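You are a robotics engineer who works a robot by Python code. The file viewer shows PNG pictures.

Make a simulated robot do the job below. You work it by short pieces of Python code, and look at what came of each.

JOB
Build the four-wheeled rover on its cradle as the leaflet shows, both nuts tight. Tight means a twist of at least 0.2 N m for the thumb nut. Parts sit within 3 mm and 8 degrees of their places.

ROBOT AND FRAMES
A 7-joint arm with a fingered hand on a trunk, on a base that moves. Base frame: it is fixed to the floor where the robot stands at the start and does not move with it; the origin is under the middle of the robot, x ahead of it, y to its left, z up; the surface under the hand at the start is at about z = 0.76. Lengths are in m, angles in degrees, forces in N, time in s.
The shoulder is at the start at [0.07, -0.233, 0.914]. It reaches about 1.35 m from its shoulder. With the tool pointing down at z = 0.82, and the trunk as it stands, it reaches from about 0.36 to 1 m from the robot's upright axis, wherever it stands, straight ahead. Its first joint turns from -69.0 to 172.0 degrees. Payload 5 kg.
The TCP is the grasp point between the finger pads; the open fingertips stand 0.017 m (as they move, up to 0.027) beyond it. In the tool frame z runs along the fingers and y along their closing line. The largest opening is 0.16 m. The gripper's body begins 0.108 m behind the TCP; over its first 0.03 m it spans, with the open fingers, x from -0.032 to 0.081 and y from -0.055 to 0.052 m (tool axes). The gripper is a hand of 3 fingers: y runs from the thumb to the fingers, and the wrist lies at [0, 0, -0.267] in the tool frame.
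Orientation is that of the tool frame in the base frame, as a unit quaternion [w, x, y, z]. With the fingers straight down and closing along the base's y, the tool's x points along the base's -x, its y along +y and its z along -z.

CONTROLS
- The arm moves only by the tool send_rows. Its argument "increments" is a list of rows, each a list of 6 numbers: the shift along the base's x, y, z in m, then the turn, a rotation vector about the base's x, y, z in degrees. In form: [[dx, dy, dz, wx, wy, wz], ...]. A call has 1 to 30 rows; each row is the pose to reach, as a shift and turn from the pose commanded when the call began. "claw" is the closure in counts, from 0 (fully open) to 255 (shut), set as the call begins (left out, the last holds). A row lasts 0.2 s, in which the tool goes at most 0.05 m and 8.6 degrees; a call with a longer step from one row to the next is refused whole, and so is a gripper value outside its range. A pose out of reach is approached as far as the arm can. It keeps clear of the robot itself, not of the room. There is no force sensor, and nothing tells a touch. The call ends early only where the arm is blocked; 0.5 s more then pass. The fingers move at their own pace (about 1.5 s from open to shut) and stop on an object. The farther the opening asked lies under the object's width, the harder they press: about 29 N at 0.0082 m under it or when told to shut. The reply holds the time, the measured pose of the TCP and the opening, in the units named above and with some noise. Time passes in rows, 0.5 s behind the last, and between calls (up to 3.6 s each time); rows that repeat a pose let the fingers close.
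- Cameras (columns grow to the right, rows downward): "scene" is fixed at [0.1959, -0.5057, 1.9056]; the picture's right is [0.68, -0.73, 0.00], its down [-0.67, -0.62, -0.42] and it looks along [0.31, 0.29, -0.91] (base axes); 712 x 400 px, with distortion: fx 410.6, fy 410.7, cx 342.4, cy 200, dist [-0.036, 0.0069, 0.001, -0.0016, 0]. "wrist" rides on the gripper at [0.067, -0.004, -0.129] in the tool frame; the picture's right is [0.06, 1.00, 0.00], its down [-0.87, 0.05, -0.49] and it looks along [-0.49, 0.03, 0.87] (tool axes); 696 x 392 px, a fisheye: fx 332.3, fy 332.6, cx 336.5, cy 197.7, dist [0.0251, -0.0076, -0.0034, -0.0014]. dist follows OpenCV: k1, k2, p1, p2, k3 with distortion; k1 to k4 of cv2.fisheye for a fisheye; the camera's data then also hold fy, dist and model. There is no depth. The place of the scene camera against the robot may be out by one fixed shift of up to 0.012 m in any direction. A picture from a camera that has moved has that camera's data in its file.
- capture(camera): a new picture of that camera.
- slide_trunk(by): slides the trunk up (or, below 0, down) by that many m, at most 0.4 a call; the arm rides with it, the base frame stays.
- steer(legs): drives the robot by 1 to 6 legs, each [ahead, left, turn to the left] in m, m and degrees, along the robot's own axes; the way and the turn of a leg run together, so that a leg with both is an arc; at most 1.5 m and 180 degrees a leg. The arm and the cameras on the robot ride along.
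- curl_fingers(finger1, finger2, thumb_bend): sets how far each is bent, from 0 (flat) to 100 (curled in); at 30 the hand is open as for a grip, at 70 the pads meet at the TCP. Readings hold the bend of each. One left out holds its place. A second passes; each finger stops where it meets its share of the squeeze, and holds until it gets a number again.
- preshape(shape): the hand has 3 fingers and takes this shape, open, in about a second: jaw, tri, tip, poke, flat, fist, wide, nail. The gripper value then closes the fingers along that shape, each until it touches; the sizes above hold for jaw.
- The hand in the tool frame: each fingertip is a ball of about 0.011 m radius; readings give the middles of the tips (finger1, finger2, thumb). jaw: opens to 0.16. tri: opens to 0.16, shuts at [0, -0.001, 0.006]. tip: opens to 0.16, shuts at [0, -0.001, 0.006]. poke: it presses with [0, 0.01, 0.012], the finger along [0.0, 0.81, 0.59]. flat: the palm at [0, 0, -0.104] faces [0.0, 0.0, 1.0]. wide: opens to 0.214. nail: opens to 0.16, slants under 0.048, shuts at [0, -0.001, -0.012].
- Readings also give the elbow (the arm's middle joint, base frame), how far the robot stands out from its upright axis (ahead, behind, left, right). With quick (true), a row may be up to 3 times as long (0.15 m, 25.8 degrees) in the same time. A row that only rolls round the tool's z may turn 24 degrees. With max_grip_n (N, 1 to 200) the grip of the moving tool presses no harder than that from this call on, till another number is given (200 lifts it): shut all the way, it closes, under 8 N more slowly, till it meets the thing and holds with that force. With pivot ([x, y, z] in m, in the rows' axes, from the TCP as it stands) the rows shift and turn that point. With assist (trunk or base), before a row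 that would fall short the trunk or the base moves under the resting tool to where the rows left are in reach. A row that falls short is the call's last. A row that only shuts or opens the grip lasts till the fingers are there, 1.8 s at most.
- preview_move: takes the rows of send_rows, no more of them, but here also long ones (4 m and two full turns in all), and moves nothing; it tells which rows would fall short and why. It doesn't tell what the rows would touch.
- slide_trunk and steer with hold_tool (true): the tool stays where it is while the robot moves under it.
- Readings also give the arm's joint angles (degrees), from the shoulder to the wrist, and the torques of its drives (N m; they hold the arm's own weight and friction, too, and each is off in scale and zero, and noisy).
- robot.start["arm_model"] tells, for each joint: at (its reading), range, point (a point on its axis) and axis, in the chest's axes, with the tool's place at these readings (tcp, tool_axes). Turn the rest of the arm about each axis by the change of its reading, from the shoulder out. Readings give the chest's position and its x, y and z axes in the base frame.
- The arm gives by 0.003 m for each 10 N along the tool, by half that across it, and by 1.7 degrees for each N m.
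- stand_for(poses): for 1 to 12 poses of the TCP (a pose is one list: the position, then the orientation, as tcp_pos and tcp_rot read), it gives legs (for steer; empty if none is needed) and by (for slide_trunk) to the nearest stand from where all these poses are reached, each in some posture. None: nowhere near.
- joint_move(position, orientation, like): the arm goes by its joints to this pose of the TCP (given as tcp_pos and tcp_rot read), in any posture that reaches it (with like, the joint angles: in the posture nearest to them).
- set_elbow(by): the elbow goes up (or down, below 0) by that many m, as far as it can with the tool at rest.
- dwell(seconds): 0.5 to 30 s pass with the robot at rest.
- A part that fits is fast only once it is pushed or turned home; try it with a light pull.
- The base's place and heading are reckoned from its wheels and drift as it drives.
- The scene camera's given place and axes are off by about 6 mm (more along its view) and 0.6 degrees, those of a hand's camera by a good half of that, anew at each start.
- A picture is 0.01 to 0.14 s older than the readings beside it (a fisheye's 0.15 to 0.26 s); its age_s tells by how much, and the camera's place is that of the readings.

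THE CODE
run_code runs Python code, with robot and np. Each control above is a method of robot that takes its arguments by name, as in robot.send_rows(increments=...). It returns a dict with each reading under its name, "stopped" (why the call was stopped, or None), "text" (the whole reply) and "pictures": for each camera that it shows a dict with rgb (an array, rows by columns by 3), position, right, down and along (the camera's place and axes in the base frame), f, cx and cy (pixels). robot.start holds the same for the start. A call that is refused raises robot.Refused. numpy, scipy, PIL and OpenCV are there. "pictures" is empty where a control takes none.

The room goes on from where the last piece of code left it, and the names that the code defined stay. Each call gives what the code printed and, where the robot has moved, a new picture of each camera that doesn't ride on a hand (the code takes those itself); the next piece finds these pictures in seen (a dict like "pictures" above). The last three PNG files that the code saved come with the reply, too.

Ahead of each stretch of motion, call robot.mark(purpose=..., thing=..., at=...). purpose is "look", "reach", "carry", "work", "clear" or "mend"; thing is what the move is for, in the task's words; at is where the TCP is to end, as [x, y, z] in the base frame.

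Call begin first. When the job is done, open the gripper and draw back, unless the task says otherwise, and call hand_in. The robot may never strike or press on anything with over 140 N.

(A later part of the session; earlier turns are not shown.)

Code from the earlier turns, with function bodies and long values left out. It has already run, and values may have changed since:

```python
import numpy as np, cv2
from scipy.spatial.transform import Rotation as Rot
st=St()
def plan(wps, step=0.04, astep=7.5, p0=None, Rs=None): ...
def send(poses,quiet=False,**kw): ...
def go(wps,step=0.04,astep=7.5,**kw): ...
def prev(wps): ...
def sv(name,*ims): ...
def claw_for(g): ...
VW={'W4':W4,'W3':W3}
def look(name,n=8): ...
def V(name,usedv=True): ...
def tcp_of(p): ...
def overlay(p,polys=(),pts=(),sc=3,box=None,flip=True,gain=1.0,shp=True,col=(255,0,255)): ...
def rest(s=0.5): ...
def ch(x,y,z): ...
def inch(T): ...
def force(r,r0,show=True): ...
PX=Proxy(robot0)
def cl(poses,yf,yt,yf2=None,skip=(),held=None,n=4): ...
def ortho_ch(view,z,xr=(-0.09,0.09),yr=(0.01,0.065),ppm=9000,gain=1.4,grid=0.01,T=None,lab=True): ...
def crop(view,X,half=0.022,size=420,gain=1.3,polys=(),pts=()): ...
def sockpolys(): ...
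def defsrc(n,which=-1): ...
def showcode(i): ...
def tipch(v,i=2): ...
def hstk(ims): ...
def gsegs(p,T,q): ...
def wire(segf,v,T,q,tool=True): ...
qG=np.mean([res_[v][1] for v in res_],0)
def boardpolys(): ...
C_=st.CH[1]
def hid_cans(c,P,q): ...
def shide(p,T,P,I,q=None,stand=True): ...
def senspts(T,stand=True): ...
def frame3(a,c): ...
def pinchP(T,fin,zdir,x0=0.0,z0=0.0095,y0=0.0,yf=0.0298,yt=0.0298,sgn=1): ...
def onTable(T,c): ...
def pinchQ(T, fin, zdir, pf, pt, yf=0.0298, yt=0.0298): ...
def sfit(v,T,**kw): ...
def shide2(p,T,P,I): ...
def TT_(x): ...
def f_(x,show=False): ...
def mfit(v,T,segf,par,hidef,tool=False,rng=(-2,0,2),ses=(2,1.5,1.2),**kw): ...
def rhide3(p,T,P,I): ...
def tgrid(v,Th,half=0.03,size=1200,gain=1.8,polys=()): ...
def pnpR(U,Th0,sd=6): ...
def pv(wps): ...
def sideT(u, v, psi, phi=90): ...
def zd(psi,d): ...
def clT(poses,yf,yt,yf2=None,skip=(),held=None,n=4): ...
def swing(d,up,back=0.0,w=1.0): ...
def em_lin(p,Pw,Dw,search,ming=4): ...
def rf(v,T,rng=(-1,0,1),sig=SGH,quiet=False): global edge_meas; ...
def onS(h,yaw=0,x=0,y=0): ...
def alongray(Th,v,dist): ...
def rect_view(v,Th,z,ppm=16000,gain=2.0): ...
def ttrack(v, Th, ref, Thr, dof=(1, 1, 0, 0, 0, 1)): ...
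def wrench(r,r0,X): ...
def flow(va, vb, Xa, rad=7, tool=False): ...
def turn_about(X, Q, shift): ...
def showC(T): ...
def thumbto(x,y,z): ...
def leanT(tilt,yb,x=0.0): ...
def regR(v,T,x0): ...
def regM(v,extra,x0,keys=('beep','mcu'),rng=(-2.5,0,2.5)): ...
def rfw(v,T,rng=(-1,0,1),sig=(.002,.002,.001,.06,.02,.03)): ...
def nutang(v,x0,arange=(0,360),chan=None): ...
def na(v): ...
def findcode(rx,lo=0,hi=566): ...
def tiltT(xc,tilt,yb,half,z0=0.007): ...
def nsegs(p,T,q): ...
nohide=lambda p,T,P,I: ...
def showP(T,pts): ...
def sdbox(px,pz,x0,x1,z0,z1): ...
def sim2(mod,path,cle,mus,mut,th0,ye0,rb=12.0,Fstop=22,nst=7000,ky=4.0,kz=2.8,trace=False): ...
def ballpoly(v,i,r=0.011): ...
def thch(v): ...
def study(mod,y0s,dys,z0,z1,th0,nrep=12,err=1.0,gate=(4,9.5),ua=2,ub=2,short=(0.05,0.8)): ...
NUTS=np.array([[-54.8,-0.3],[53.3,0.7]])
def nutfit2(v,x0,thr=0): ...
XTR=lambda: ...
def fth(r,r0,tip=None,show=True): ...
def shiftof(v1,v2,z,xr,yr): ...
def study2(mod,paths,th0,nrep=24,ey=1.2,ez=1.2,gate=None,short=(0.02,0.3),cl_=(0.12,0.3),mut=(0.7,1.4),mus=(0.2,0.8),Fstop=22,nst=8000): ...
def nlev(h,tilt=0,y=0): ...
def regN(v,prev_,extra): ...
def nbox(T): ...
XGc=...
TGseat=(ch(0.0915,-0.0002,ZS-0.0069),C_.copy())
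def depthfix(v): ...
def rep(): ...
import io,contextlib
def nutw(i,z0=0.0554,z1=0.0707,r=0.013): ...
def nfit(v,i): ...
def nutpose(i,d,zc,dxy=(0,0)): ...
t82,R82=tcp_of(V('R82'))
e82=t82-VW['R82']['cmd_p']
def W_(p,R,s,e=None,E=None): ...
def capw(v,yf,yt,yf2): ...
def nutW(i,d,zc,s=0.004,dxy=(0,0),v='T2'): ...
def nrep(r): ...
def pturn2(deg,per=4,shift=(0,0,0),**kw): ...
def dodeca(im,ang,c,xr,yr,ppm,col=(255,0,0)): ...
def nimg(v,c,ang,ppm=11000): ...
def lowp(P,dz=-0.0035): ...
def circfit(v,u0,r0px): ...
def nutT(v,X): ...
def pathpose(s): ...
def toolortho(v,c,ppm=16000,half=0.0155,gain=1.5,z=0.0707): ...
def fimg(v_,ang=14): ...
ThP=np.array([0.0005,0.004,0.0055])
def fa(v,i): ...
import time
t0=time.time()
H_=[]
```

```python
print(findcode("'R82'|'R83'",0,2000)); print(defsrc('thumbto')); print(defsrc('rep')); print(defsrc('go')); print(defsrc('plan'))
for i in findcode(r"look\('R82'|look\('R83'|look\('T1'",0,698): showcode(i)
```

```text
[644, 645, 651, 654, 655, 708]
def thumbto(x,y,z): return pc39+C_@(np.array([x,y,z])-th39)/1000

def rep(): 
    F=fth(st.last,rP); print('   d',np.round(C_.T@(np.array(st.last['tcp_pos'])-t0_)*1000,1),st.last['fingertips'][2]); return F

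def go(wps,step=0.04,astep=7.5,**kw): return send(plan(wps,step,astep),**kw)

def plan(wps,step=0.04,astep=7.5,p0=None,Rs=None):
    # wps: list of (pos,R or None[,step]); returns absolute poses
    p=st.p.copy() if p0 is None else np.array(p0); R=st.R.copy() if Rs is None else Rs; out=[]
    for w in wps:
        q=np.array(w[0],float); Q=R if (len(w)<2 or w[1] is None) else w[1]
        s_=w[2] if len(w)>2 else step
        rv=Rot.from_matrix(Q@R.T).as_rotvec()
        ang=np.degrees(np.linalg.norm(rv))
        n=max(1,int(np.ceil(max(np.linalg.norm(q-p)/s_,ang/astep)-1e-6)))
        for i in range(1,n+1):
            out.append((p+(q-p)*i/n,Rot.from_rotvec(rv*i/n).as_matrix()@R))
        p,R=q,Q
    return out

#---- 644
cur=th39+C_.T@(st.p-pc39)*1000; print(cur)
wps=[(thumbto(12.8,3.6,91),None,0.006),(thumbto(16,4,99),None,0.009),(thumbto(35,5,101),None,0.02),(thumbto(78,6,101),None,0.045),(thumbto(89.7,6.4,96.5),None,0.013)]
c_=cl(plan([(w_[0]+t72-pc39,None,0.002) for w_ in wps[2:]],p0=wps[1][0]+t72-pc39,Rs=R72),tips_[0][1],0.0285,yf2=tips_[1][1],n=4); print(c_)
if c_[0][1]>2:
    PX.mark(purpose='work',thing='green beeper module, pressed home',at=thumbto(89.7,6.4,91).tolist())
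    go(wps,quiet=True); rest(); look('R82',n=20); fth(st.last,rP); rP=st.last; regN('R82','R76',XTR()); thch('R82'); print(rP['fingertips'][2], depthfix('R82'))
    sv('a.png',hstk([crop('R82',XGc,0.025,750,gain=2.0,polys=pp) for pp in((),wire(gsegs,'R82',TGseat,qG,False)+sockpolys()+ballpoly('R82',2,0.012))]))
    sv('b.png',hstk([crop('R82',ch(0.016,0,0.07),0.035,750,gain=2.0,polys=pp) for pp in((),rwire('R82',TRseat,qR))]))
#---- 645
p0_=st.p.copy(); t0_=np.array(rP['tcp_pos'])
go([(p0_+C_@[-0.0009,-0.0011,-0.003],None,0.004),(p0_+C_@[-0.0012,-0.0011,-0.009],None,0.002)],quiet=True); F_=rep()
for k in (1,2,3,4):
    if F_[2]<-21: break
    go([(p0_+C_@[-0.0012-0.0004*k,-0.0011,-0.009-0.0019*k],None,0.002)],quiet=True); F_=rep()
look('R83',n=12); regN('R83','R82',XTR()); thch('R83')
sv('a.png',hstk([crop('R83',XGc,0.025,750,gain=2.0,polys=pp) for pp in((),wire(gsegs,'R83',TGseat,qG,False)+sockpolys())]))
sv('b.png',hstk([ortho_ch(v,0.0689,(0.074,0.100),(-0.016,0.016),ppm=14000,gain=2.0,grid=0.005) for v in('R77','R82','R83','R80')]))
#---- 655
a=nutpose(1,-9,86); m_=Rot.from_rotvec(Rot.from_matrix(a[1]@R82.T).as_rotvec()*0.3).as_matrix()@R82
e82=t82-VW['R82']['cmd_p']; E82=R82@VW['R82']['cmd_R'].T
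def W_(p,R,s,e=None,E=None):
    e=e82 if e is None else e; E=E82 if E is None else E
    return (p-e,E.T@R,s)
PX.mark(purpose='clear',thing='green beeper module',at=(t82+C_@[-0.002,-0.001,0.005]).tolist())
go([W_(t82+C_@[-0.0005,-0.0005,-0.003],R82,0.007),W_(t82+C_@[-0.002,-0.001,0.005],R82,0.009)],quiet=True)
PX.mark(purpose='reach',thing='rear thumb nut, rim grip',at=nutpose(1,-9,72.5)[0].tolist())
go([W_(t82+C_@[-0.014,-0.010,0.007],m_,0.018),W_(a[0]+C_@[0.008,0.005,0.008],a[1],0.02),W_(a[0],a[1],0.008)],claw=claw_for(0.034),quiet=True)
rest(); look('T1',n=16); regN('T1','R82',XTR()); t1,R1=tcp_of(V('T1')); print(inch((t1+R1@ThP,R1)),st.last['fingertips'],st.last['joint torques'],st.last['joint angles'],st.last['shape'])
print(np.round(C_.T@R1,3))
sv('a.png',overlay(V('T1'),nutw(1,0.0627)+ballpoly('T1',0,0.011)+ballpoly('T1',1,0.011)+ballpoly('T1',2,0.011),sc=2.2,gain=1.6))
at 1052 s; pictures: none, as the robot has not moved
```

```python
fin=W_(t82+C_@[-0.0005,-0.0005,0.003],R82,0.012)
a1=nutW(0,166,97,0.012,dxy=(3,0),v='U11')
mid=Rot.from_rotvec(C_@[0,0,np.radians(-90)]).as_matrix()@a1[1]
pm=ch(0.025,0.012,0.106)-mid@ThP
wps=[a1,(pm,mid,0.03),fin]
P_=plan(wps,astep=8.4); print(len(P_))
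print(cl([(p+e82,R) for p,R in P_[2:]],0.0285,0.0285,n=4))
print(prev(P_) if 'prev' in globals() else None)
```

```text
25
[('green', 11.0, 'thtip'), ('red', 11.2, 'thtip'), ('nano', 15.0, 'thtip'), ('nutN', 17.0, 'f2tip')]
every row is in reach
fingertips at the last pose, as now bent (base frame): [[0.434, 0.037, 0.911], [0.464, 0.035, 0.908], [0.444, -0.012, 0.904]]
{'stopped': None, 'text': 'every row is in reach\nfingertips at the last pose, as now bent (base frame): [[0.434, 0.037, 0.911], [0.464, 0.035, 0.908], [0.444, -0.012, 0.904]]', 'every row is in reach': '', 'fingertips at the last pose, as now bent (base frame)': [[0.434, 0.037, 0.911], [0.464, 0.035, 0.908], [0.444, -0.012, 0.904]], 'pictures': {}}
at 1052 s; pictures: scene
```

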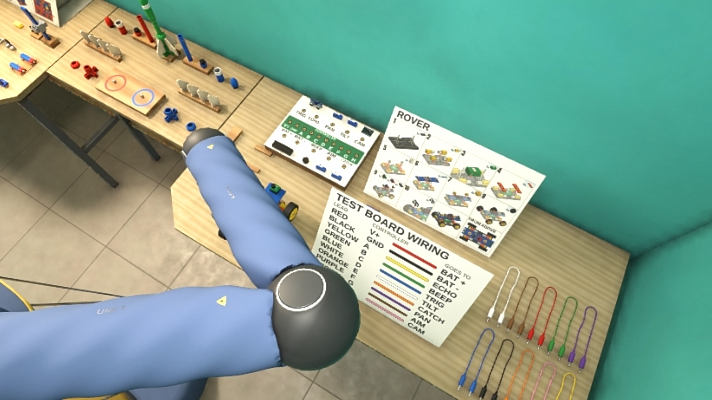

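```python
PX.mark(purpose='reach',thing='green beeper module, to press it home again',at=(t82+C_@[-0.0005,-0.0005,0.003]).tolist())
r=send(P_,claw=claw_for(0.035),quiet=True); rest(); rP=st.last
look('V1',n=20); regN('V1','R82',XTR()); thch('V1'); print(rP['fingertips'],rP['joint angles'],nfit('V1',1))
sv('a.png',hstk([crop('V1',XGc,0.025,750,gain=2.0,polys=pp) for pp in((),wire(gsegs,'V1',TGseat,qG,False)+sockpolys()+ballpoly('V1',2,0.012))]))
sv('b.png',hstk([ortho_ch(v,0.0689,(0.074,0.100),(-0.016,0.016),ppm=14000,gain=2.0,grid=0.005) for v in('R82','R83','V1')]))
sv('c.png',overlay(V('V1'),nutw(1,0.0707)+sockpolys()+boardpolys(),sc=2.0,gain=1.6))
```

```text
reg V1 [-4.4 -2.4 -1.3] 0.99 [None, ([53.3, 0.7], 19.7, 180)]
  thumb in chassis [ 89.2   5.1 100.3]
[[0.0148, 0.028, 0.0056], [-0.0152, 0.028, 0.006], [-0.0007, -0.0298, 0.0049]] [93.8, 52.1, -108.0, 104.0, -69.7, 6.8, 70.2] ([53.3, 0.7], 12.48, 19.7, 180)
at 1058 s; pictures: scene, a.png, b.png, c.png
```

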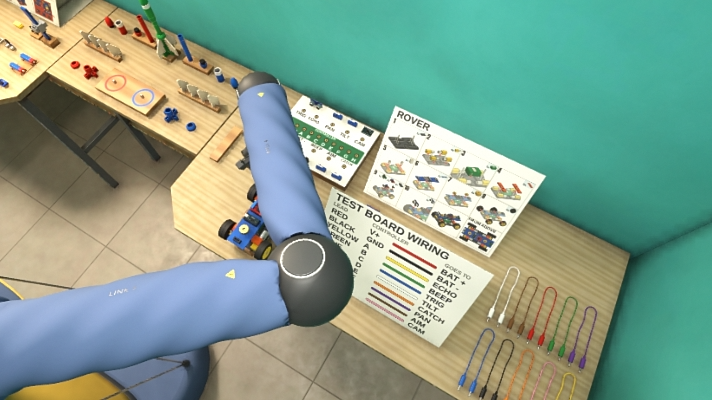

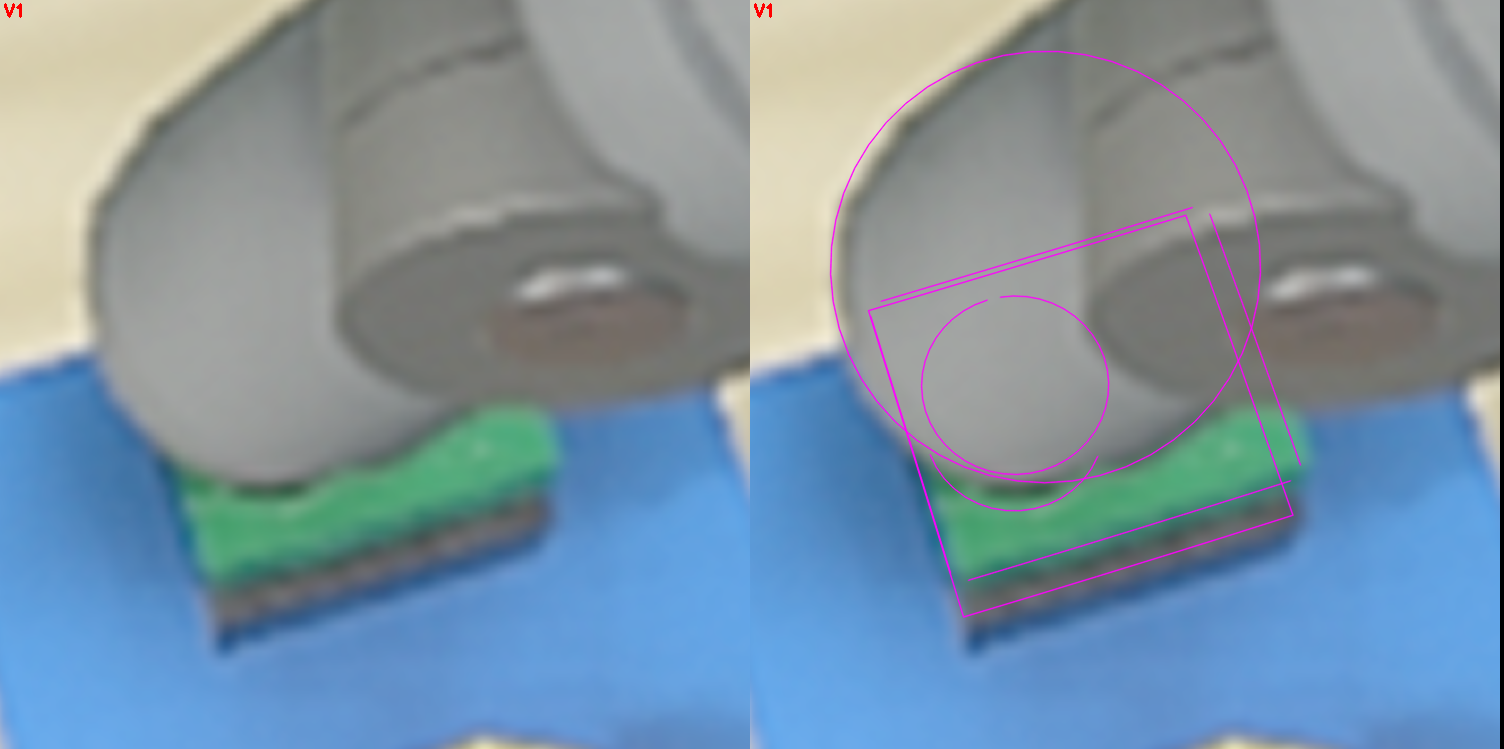

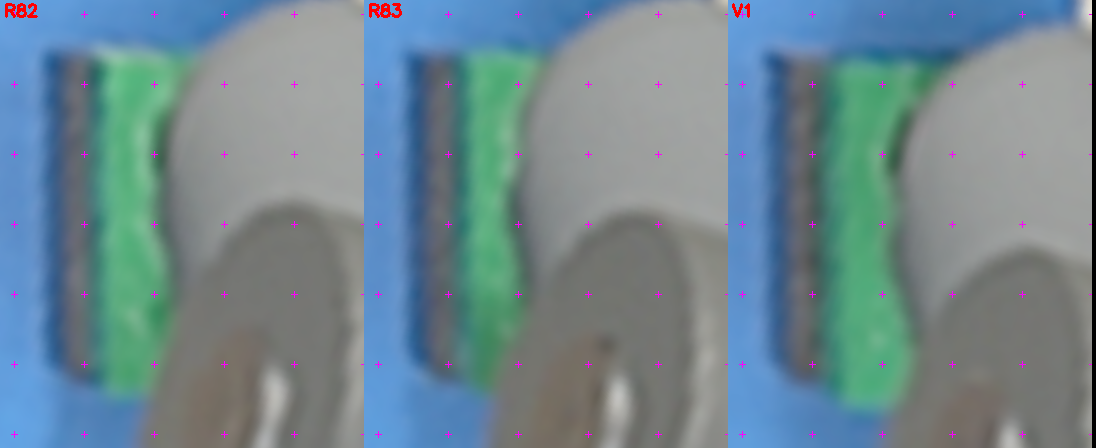

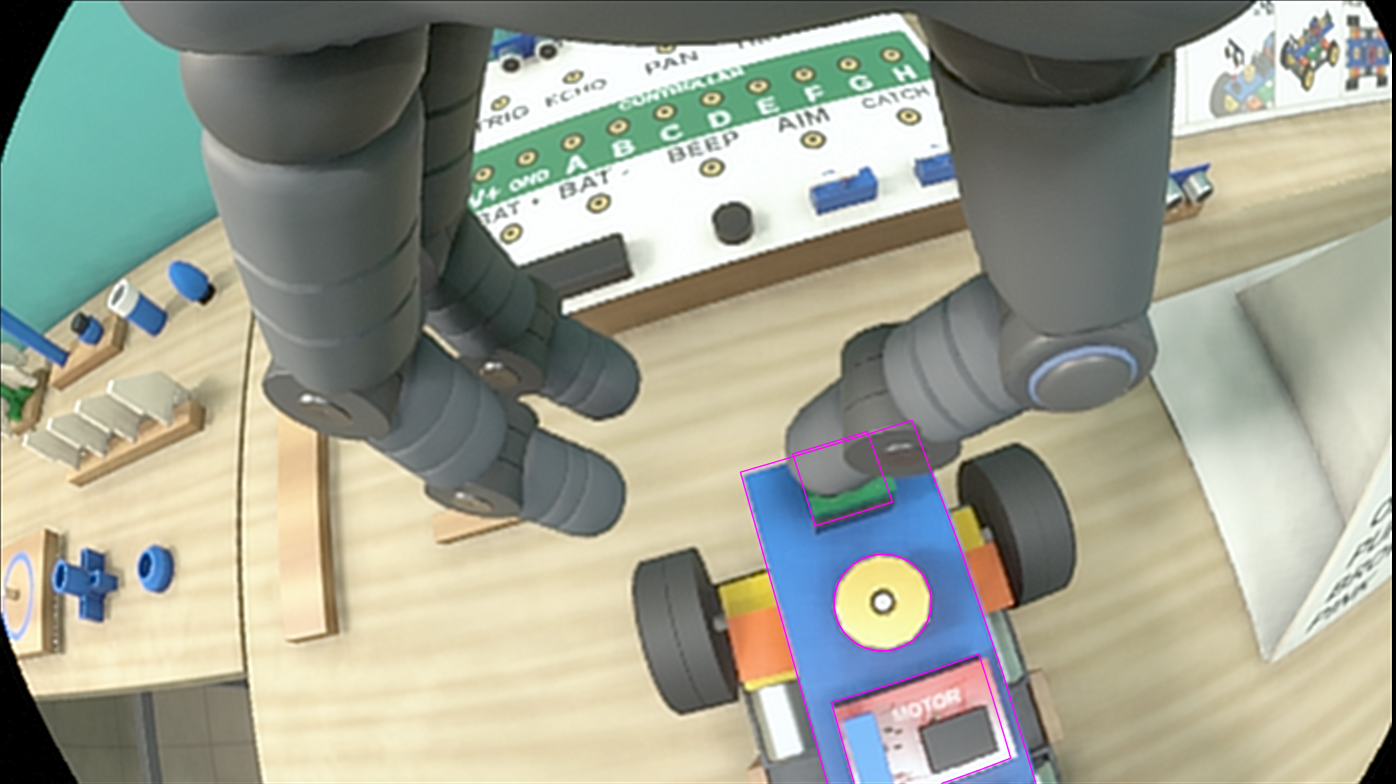

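```python
PX.mark(purpose='work',thing='green beeper module, pressed home',at=(t82+C_@[-0.001,-0.001,-0.008]).tolist())
p0_=st.p.copy(); t0_=np.array(rP['tcp_pos'])
go([(p0_+C_@[-0.0005,-0.0007,-0.006],None,0.004),(p0_+C_@[-0.0008,-0.0007,-0.012],None,0.002)],quiet=True); F_=rep()
for k in (1,2,3):
    if F_[2]<-19: break
    go([(p0_+C_@[-0.0008-0.0004*k,-0.0007,-0.012-0.002*k],None,0.002)],quiet=True); F_=rep()
look('V2',n=12); regN('V2','V1',XTR()); thch('V2')
sv('a.png',hstk([crop('V2',XGc,0.025,750,gain=2.0,polys=pp) for pp in((),wire(gsegs,'V2',TGseat,qG,False)+sockpolys())]))
sv('b.png',hstk([ortho_ch(v,0.0689,(0.074,0.100),(-0.016,0.016),ppm=14000,gain=2.0,grid=0.005) for v in('R82','R83','V1','V2')]))
```

```text
Fth [  1.8   0.9 -10.8] resid [ 0.62  0.05 -0.43 -0.39  0.02  0.02  0.06]
   d [-0.6 -0.5 -6.8] [-0.0004, -0.0284, 0.0043]
  Fth [  1.6   0.3 -14.3] resid [ 0.12  0.1  -0.15 -0.53  0.01  0.02  0.07]
   d [-1.7  0.5 -7.6] [-0.0003, -0.0284, 0.0044]
  Fth [  0.8   1.6 -19.2] resid [-0.01  0.32 -0.02 -0.03  0.01 -0.01  0.05]
   d [-2.   0.7 -7.8] [-0.0003, -0.0284, 0.0044]
 reg V2 [-2.9 -0.5 -1.6] 1.02 [None, ([53.3, 0.7], 18.3, 180)]
  thumb in chassis [87.7  5.3 92.1]
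at 1061 s; pictures: scene, a.png, b.png
```

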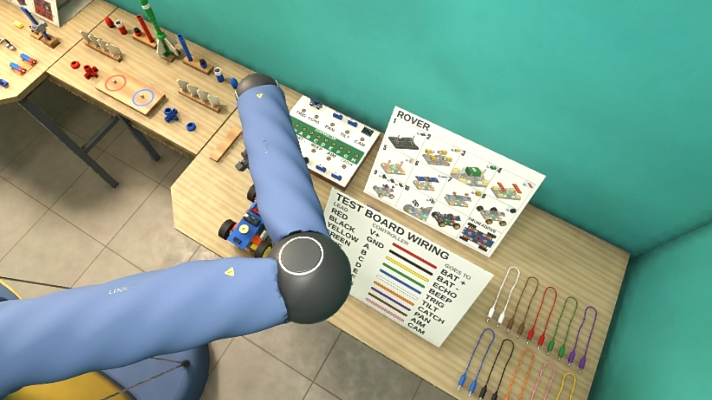

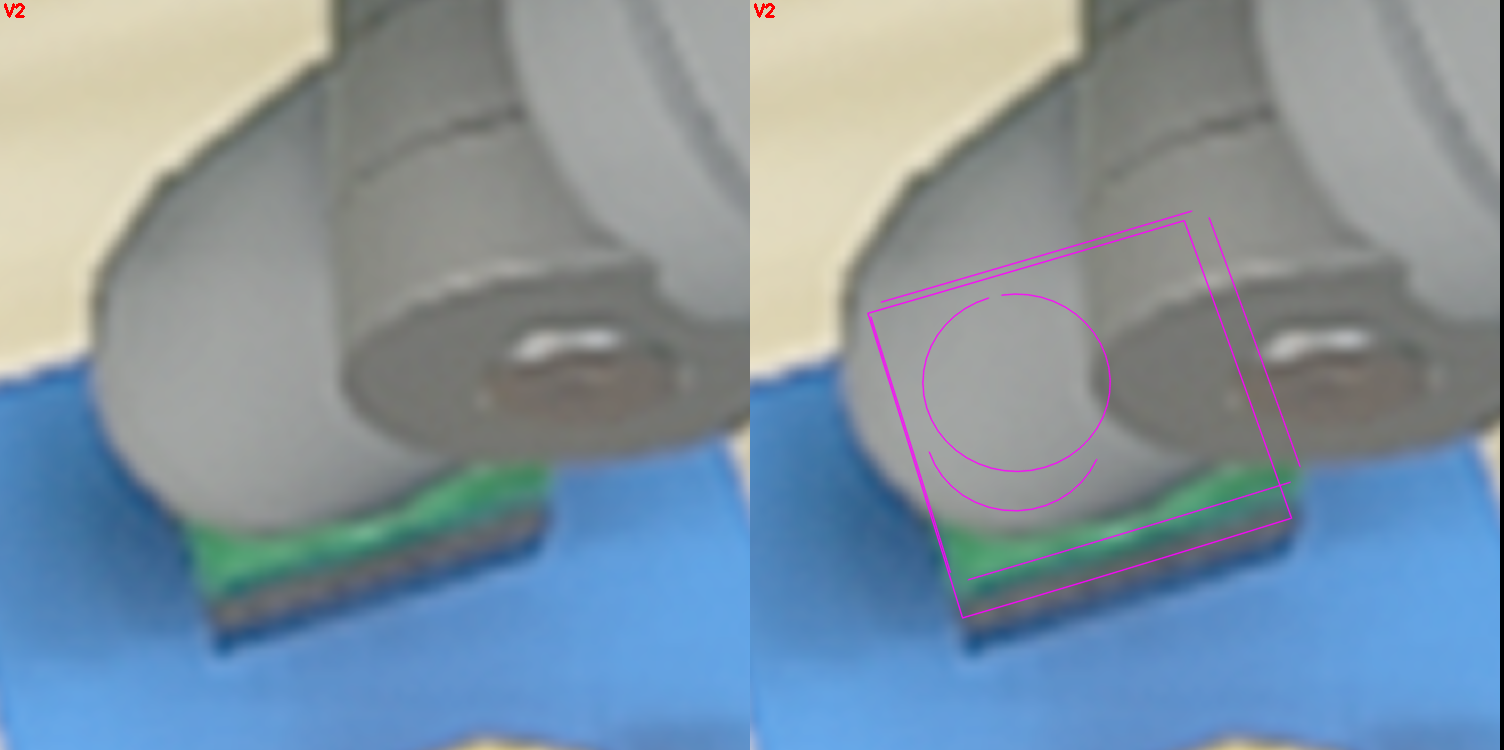

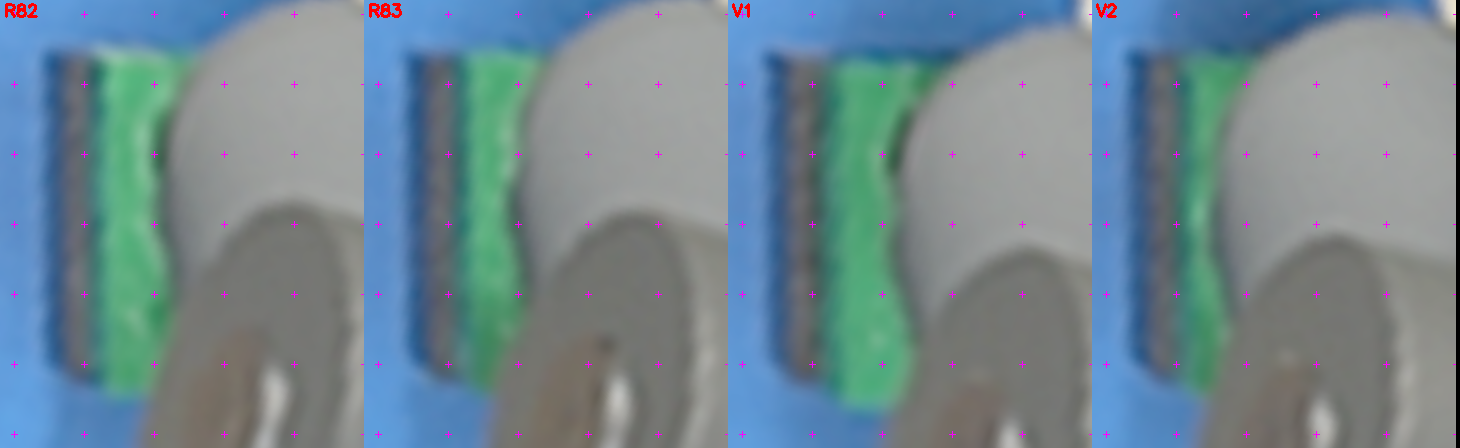

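```python
L=[l for l in st.log if 1040<l['clock']<1044.5]
for l in L:
    with contextlib.redirect_stdout(io.StringIO()): F=force(l,L[1] if len(L)>2 else L[0])
    print(round(l['clock'],1),np.round(F,1),l['joint angles'][6],l['joint torques'][6],(np.array(l['fingertips'])*1000).round(1).tolist(),np.round(C_.T@(np.array(l['tcp_pos'])-l['cp'])*1000,1))
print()
L=[l for l in st.log if 966<l['clock']<977]
for l in L:
    with contextlib.redirect_stdout(io.StringIO()): F=force(l,VW['T2']['rd'])
    print(round(l['clock'],1),np.round(F,1),l['joint angles'][6],l['joint torques'][6],(np.array(l['fingertips'])[:,1:]*1000).round(1).tolist(),np.round(C_.T@(np.array(l['tcp_pos'])-l['cp'])*1000,1))
print(defsrc('cl'))
```

```text
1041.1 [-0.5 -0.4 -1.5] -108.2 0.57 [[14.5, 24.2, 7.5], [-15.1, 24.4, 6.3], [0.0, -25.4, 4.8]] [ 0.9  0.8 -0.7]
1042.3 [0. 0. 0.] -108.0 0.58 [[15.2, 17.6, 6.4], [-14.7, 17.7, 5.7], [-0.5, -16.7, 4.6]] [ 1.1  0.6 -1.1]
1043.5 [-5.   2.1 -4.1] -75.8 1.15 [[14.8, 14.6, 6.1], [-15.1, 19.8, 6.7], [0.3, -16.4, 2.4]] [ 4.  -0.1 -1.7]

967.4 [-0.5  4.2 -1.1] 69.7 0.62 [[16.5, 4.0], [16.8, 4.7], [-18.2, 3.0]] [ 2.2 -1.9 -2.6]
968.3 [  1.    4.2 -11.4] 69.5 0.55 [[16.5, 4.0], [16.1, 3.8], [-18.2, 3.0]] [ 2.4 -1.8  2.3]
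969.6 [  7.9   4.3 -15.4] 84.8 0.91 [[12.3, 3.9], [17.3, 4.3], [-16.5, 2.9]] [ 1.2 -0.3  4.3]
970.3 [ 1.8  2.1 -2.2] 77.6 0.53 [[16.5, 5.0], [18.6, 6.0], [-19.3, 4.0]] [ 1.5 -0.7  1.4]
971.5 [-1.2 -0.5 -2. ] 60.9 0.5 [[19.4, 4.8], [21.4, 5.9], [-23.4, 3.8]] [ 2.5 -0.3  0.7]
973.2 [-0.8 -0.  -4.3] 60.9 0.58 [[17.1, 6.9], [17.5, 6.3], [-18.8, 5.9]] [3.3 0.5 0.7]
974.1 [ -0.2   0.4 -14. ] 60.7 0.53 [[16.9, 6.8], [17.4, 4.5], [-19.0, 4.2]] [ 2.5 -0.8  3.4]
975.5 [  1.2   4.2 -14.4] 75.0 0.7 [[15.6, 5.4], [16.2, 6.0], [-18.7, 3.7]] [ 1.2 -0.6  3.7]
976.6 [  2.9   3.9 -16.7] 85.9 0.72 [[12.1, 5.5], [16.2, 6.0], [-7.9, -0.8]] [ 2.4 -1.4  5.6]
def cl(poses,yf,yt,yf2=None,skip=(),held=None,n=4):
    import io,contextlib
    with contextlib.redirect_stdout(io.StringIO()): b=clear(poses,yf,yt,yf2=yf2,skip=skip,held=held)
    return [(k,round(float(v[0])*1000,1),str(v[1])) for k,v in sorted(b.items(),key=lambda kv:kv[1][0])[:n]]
at 1061 s; pictures: none, as the robot has not moved
```

```python
a=nutW(1,-10,84,0.008,v='T12'); 
m_=Rot.from_rotvec(Rot.from_matrix(a[1]@st.R.T).as_rotvec()*0.3).as_matrix()@st.R
PX.mark(purpose='clear',thing='green beeper module',at=(t82+C_@[-0.002,-0.001,0.005]).tolist())
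go([(p0_+C_@[-0.0005,-0.0007,-0.006],None,0.006),(p0_+C_@[-0.0015,-0.0007,0.002],None,0.009)],quiet=True)
PX.mark(purpose='reach',thing='rear thumb nut, rim grip',at=nutpose(1,-10,68.5)[0].tolist())
wps=[(p0_+C_@[-0.0135,-0.0095,0.005],m_,0.018),(a[0]+C_@[0.008,0.005,0.010],a[1],0.02),a]
print(cl([(p+e82,R) for p,R in plan([(w[0],w[1],0.002) for w in wps])],0.026,0.028,n=3))
r=go(wps,claw=claw_for(0.025),quiet=True)
rest(); rfree=st.last; look('V3',n=16); regN('V3','T12',XTR()); t1,R1=tcp_of(V('V3')); print(inch((t1+R1@ThP,R1)),st.last['fingertips'],st.last['joint torques'],st.last['joint angles'])
[tipch('V3',i) for i in range(3)]
sv('a.png',overlay(V('V3'),nutw(1,0.0707)+sockpolys()+ballpoly('V3',0,0.011)+ballpoly('V3',1,0.011)+ballpoly('V3',2,0.011),sc=2.2,gain=1.6))
sv('b.png',hstk([ortho_ch(v,0.0689,(0.074,0.100),(-0.016,0.016),ppm=14000,gain=2.0,grid=0.005) for v in('R80','T1','T18','V3')]))
```

```text
[('green', 6.4, 'f2tip'), ('red', 7.2, 'f1tip'), ('nutF', 7.5, 'f2tip')]
 reg V3 [-2.4 -1.3 -2.3] 0.87 [None, ([53.3, 0.7], 18.8, 143)]
(array([53.1,  0. , 83.4]), array([ 1.7993e+02, -2.0000e-02,  1.6960e+02])) [[0.0146, 0.023, 0.0063], [-0.015, 0.0228, 0.0061], [-0.0001, -0.0236, 0.0048]] [39.45, -5.33, 20.1, 2.83, -0.29, -0.36, 0.57] [94.7, 53.7, -111.7, 111.5, -72.6, -3.5, 68.3]
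  tip 0 in chassis [42.7 21.3 82.7] [0.0146, 0.023, 0.0063]
  tip 1 in chassis [71.7 15.7 82.9] [-0.015, 0.0228, 0.0061]
  tip 2 in chassis [ 48.7 -27.2  84.1] [-0.0001, -0.0236, 0.0048]
at 1064 s; pictures: scene, a.png, b.png
```

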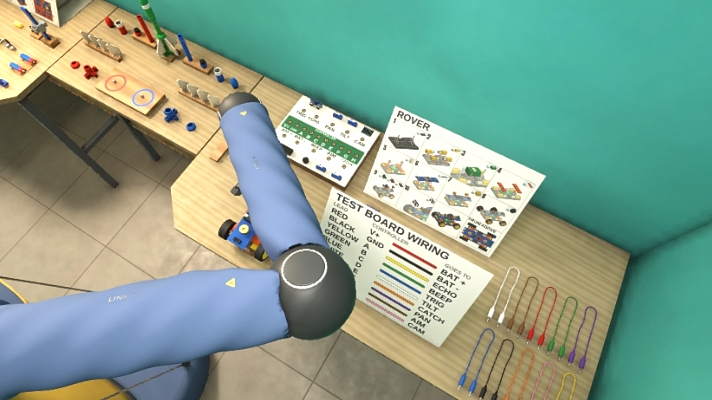

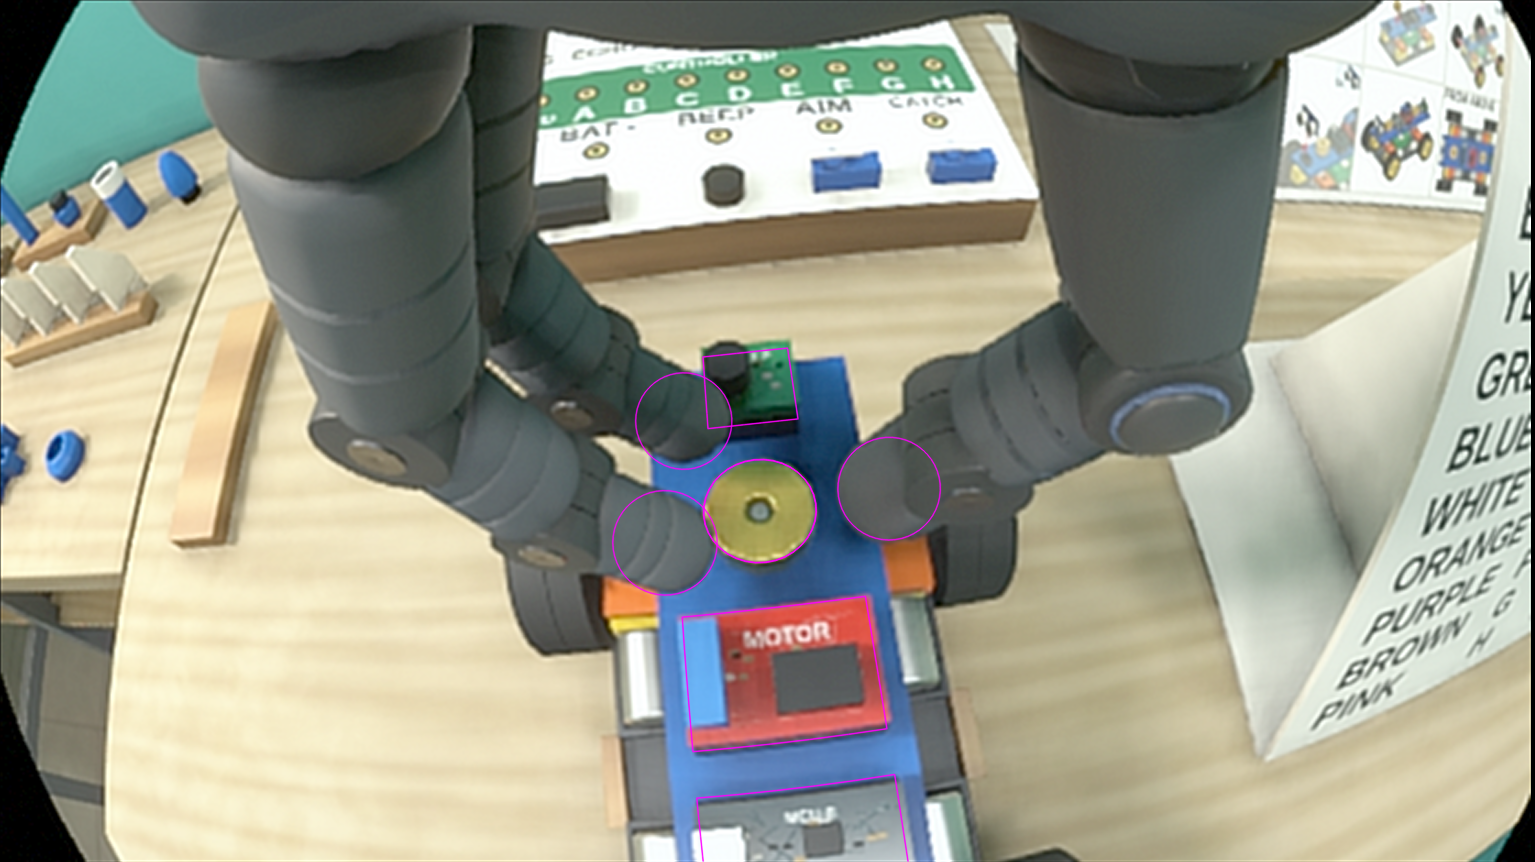

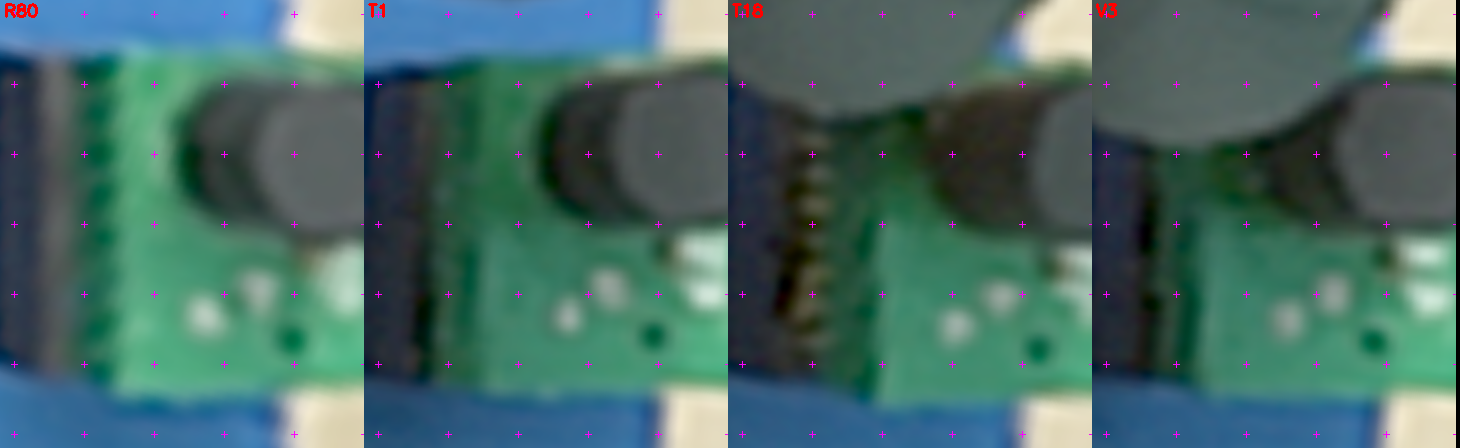

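```python
r=go([nutW(1,-10,75,0.005,dxy=(-0.3,0.5),v='V3'),nutW(1,-10,68.0,0.0025,dxy=(-0.3,0.5),v='V3')],quiet=True); F_=nrep(r)
look('V4',n=12); regN('V4','V3',XTR()); t1,R1=tcp_of(V('V4')); print(inch((t1+R1@ThP,R1)))
[tipch('V4',i) for i in range(3)]
sv('a.png',overlay(V('V4'),nutw(1,0.0707)+sockpolys(),sc=2.2,gain=1.6))
```

```text
F [ 2.2 -0.6 -2.3] tw 0.03 J7 67.3 [[23.0, 6.0], [23.0, 6.0], [-24.0, 5.0]] [ -0.6   1.  -13.7]
 reg V4 [-4.2 -2.1 -1.6] 0.99 [None, ([53.3, 0.7], 17.9, 119)]
(array([53.1, -0.1, 71.2]), array([ 1.7989e+02, -3.0000e-02,  1.7007e+02]))
  tip 0 in chassis [42.4 21.  70.5] [0.0146, 0.023, 0.0063]
  tip 1 in chassis [71.6 15.7 70.7] [-0.015, 0.0228, 0.0061]
  tip 2 in chassis [ 48.9 -27.4  71.9] [-0.0001, -0.0236, 0.0048]
at 1065 s; pictures: scene, a.png
```

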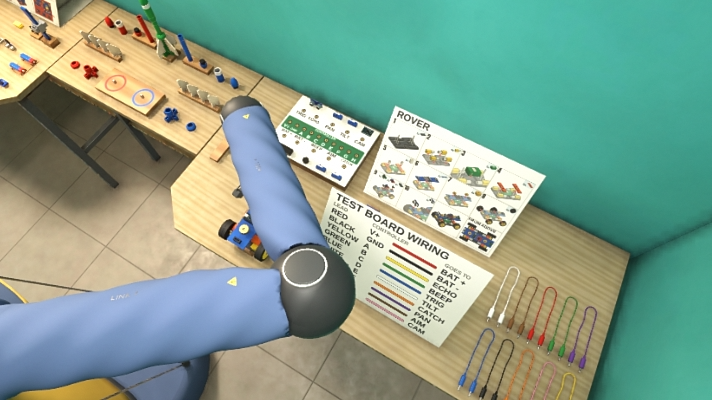

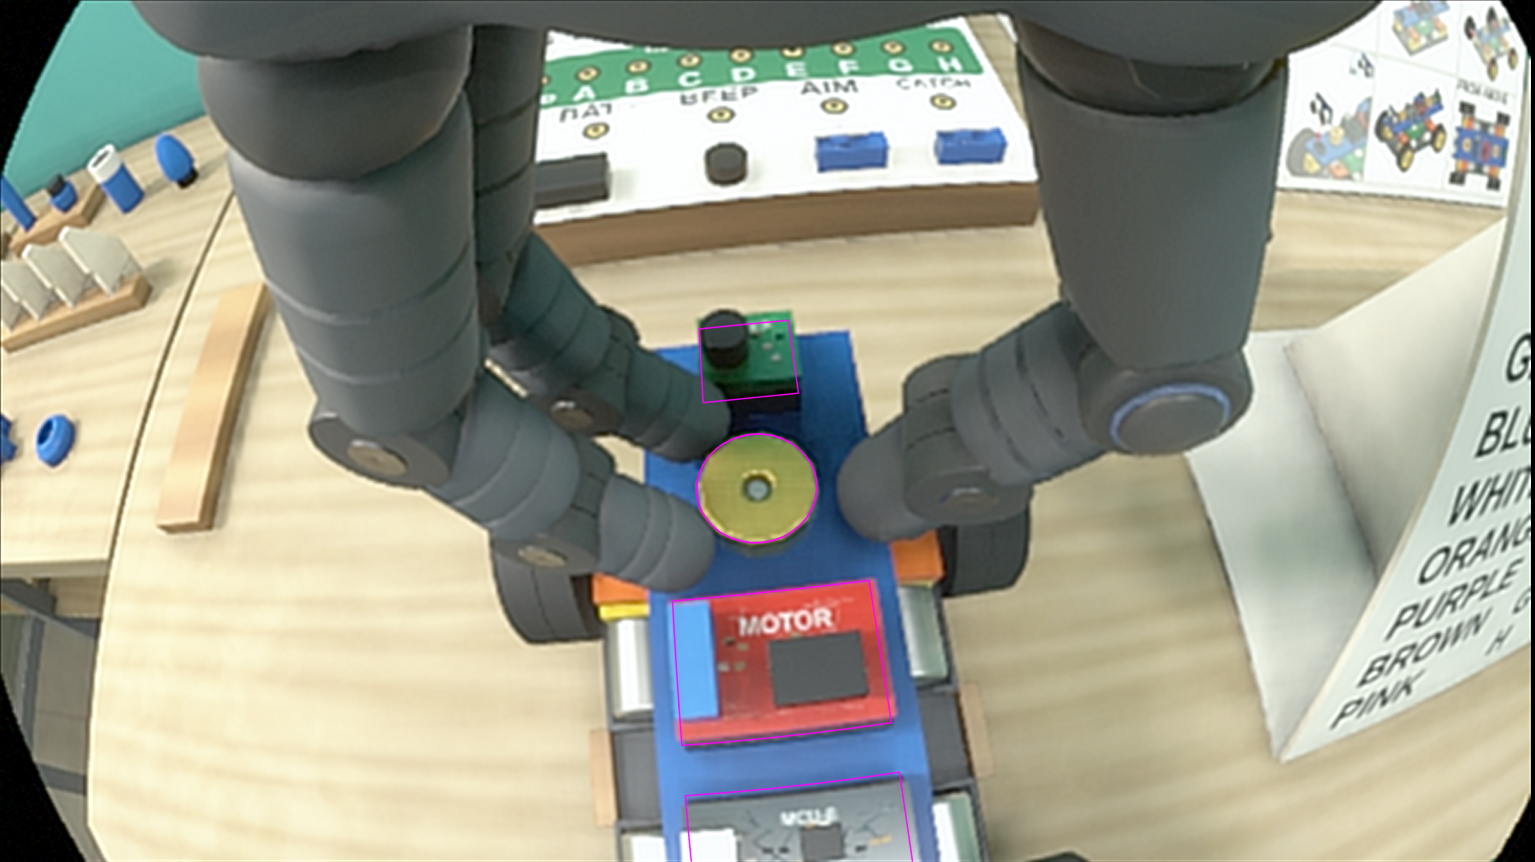

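```python
r=go([(st.p+C_@[0,0.0004,-0.0025],None,0.0025)],quiet=True); F_=nrep(r)
look('V5',n=16); regN('V5','V4',XTR()); t1,R1=tcp_of(V('V5')); print(inch((t1+R1@ThP,R1)))
[tipch('V5',i) for i in range(3)]
sv('a.png',hstk([crop(v,ch(0.055,0.003,0.068),0.045,750,gain=2.0) for v in('V4','V5')]))
```

```text
F [ 2.7 -0.7 -4.1] tw 0.09 J7 67.2 [[23.0, 6.0], [23.0, 6.0], [-25.0, 5.0]] [ -0.6   0.9 -14.2]
 reg V5 [-3.8 -0.8 -1.3] 1.01 [None, ([53.3, 0.7], 18.6, 129)]
(array([52.8,  0.9, 68.1]), array([ 1.7981e+02, -2.0000e-02,  1.7032e+02]))
  tip 0 in chassis [42.1 22.  67.4] [0.0146, 0.023, 0.0063]
  tip 1 in chassis [71.2 16.8 67.6] [-0.015, 0.0228, 0.0061]
  tip 2 in chassis [ 48.2 -28.   68.9] [0.0002, -0.0252, 0.0046]
at 1066 s; pictures: scene, a.png
```

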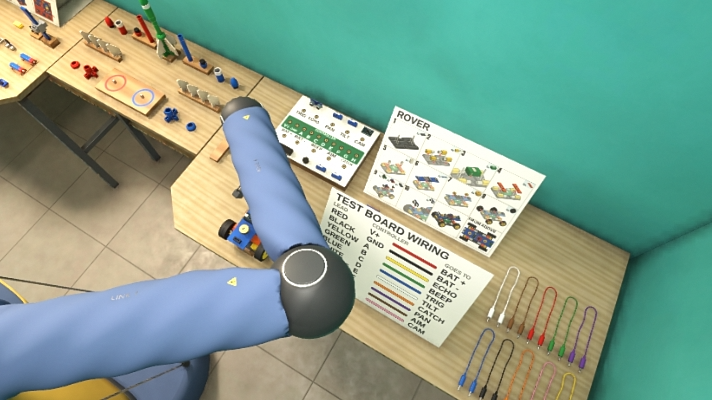

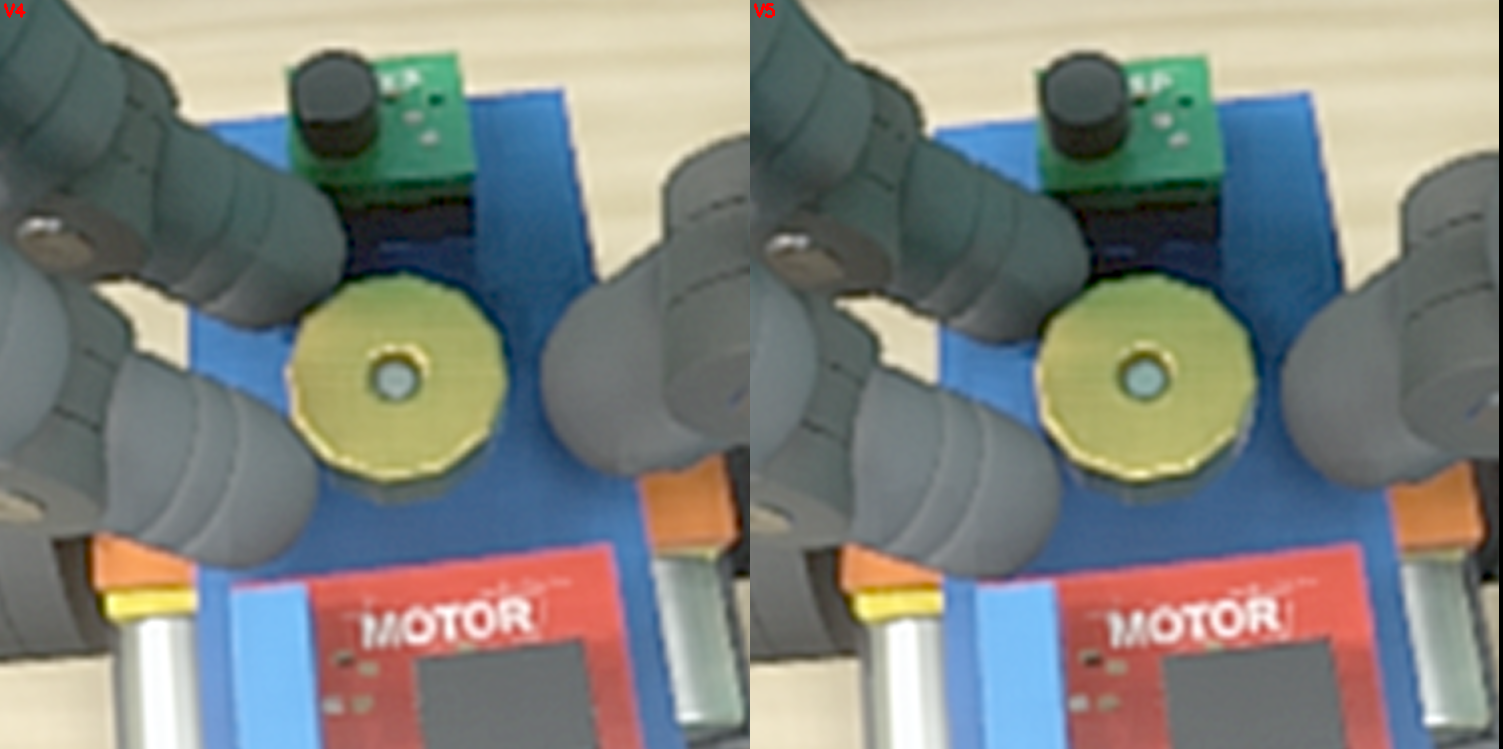

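```python
PX.mark(purpose='work',thing='tighten the rear thumb nut',at=st.p.tolist())
q_=st.p+C_@[0,0,0.0008]
r=send([(q_,st.R.copy())]*2,claw=255,quiet=True); F_=nrep(r); print(r['finger_gap'],r['bend'])
if np.hypot(F_[0],F_[1])<8 and r['finger_gap']>0.007:
    r=pturn2(-19.5,9.8,quick=True); F_=nrep(r); print('    ',r['finger_gap'])
look('V6',n=16); regN('V6','V5',XTR()); v='V6'; t1,R1=tcp_of(V(v)); print(inch((t1+R1@ThP,R1))); [tipch(v,i) for i in range(3)]
print(nfit(v,1))
def rimg(v_,ang=18): return dodeca(ortho_ch(v_,0.0707,(0.0373,0.0693),(-0.0153,0.0167),ppm=12000,gain=1.6,grid=0.5),ang,NUTS[1],(0.0373,0.0693),(-0.0153,0.0167),12000)
sv('a.png',hstk([rimg(v_) for v_ in ('V3','V5','V6')]))
sv('b.png',hstk([crop(v_,ch(0.055,0.003,0.068),0.045,750,gain=2.0) for v_ in('V5','V6')]))
```

```text
F [ 2.2 -0.9 -4.5] tw 0.05 J7 67.2 [[14.0, 7.0], [15.0, 7.0], [-22.0, 5.0]] [ -0.4   0.7 -14.1]
0.0155 [68.0, 68.0, 64.0]
 F [  2.6   5.2 -14.3] tw 0.24 J7 86.9 [[10.0, 7.0], [13.0, 6.0], [-8.0, -3.0]] [ -2.1   0.5 -11.7]
     0.0123
 reg V6 [-4.2 -0.5 -2.9] 2.04 [None, None]
(array([52.6,  1.4, 69. ]), array([-179.21,    0.25,  152.32]))
  tip 0 in chassis [42.9 13.6 67.6] [0.0148, 0.0102, 0.0067]
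  tip 1 in chassis [70.2  2.4 68.5] [-0.0146, 0.013, 0.0059]
  tip 2 in chassis [46.8 -8.7 77.7] [0.0009, -0.0078, -0.0031]
None
at 1068 s; pictures: scene, a.png, b.png
```

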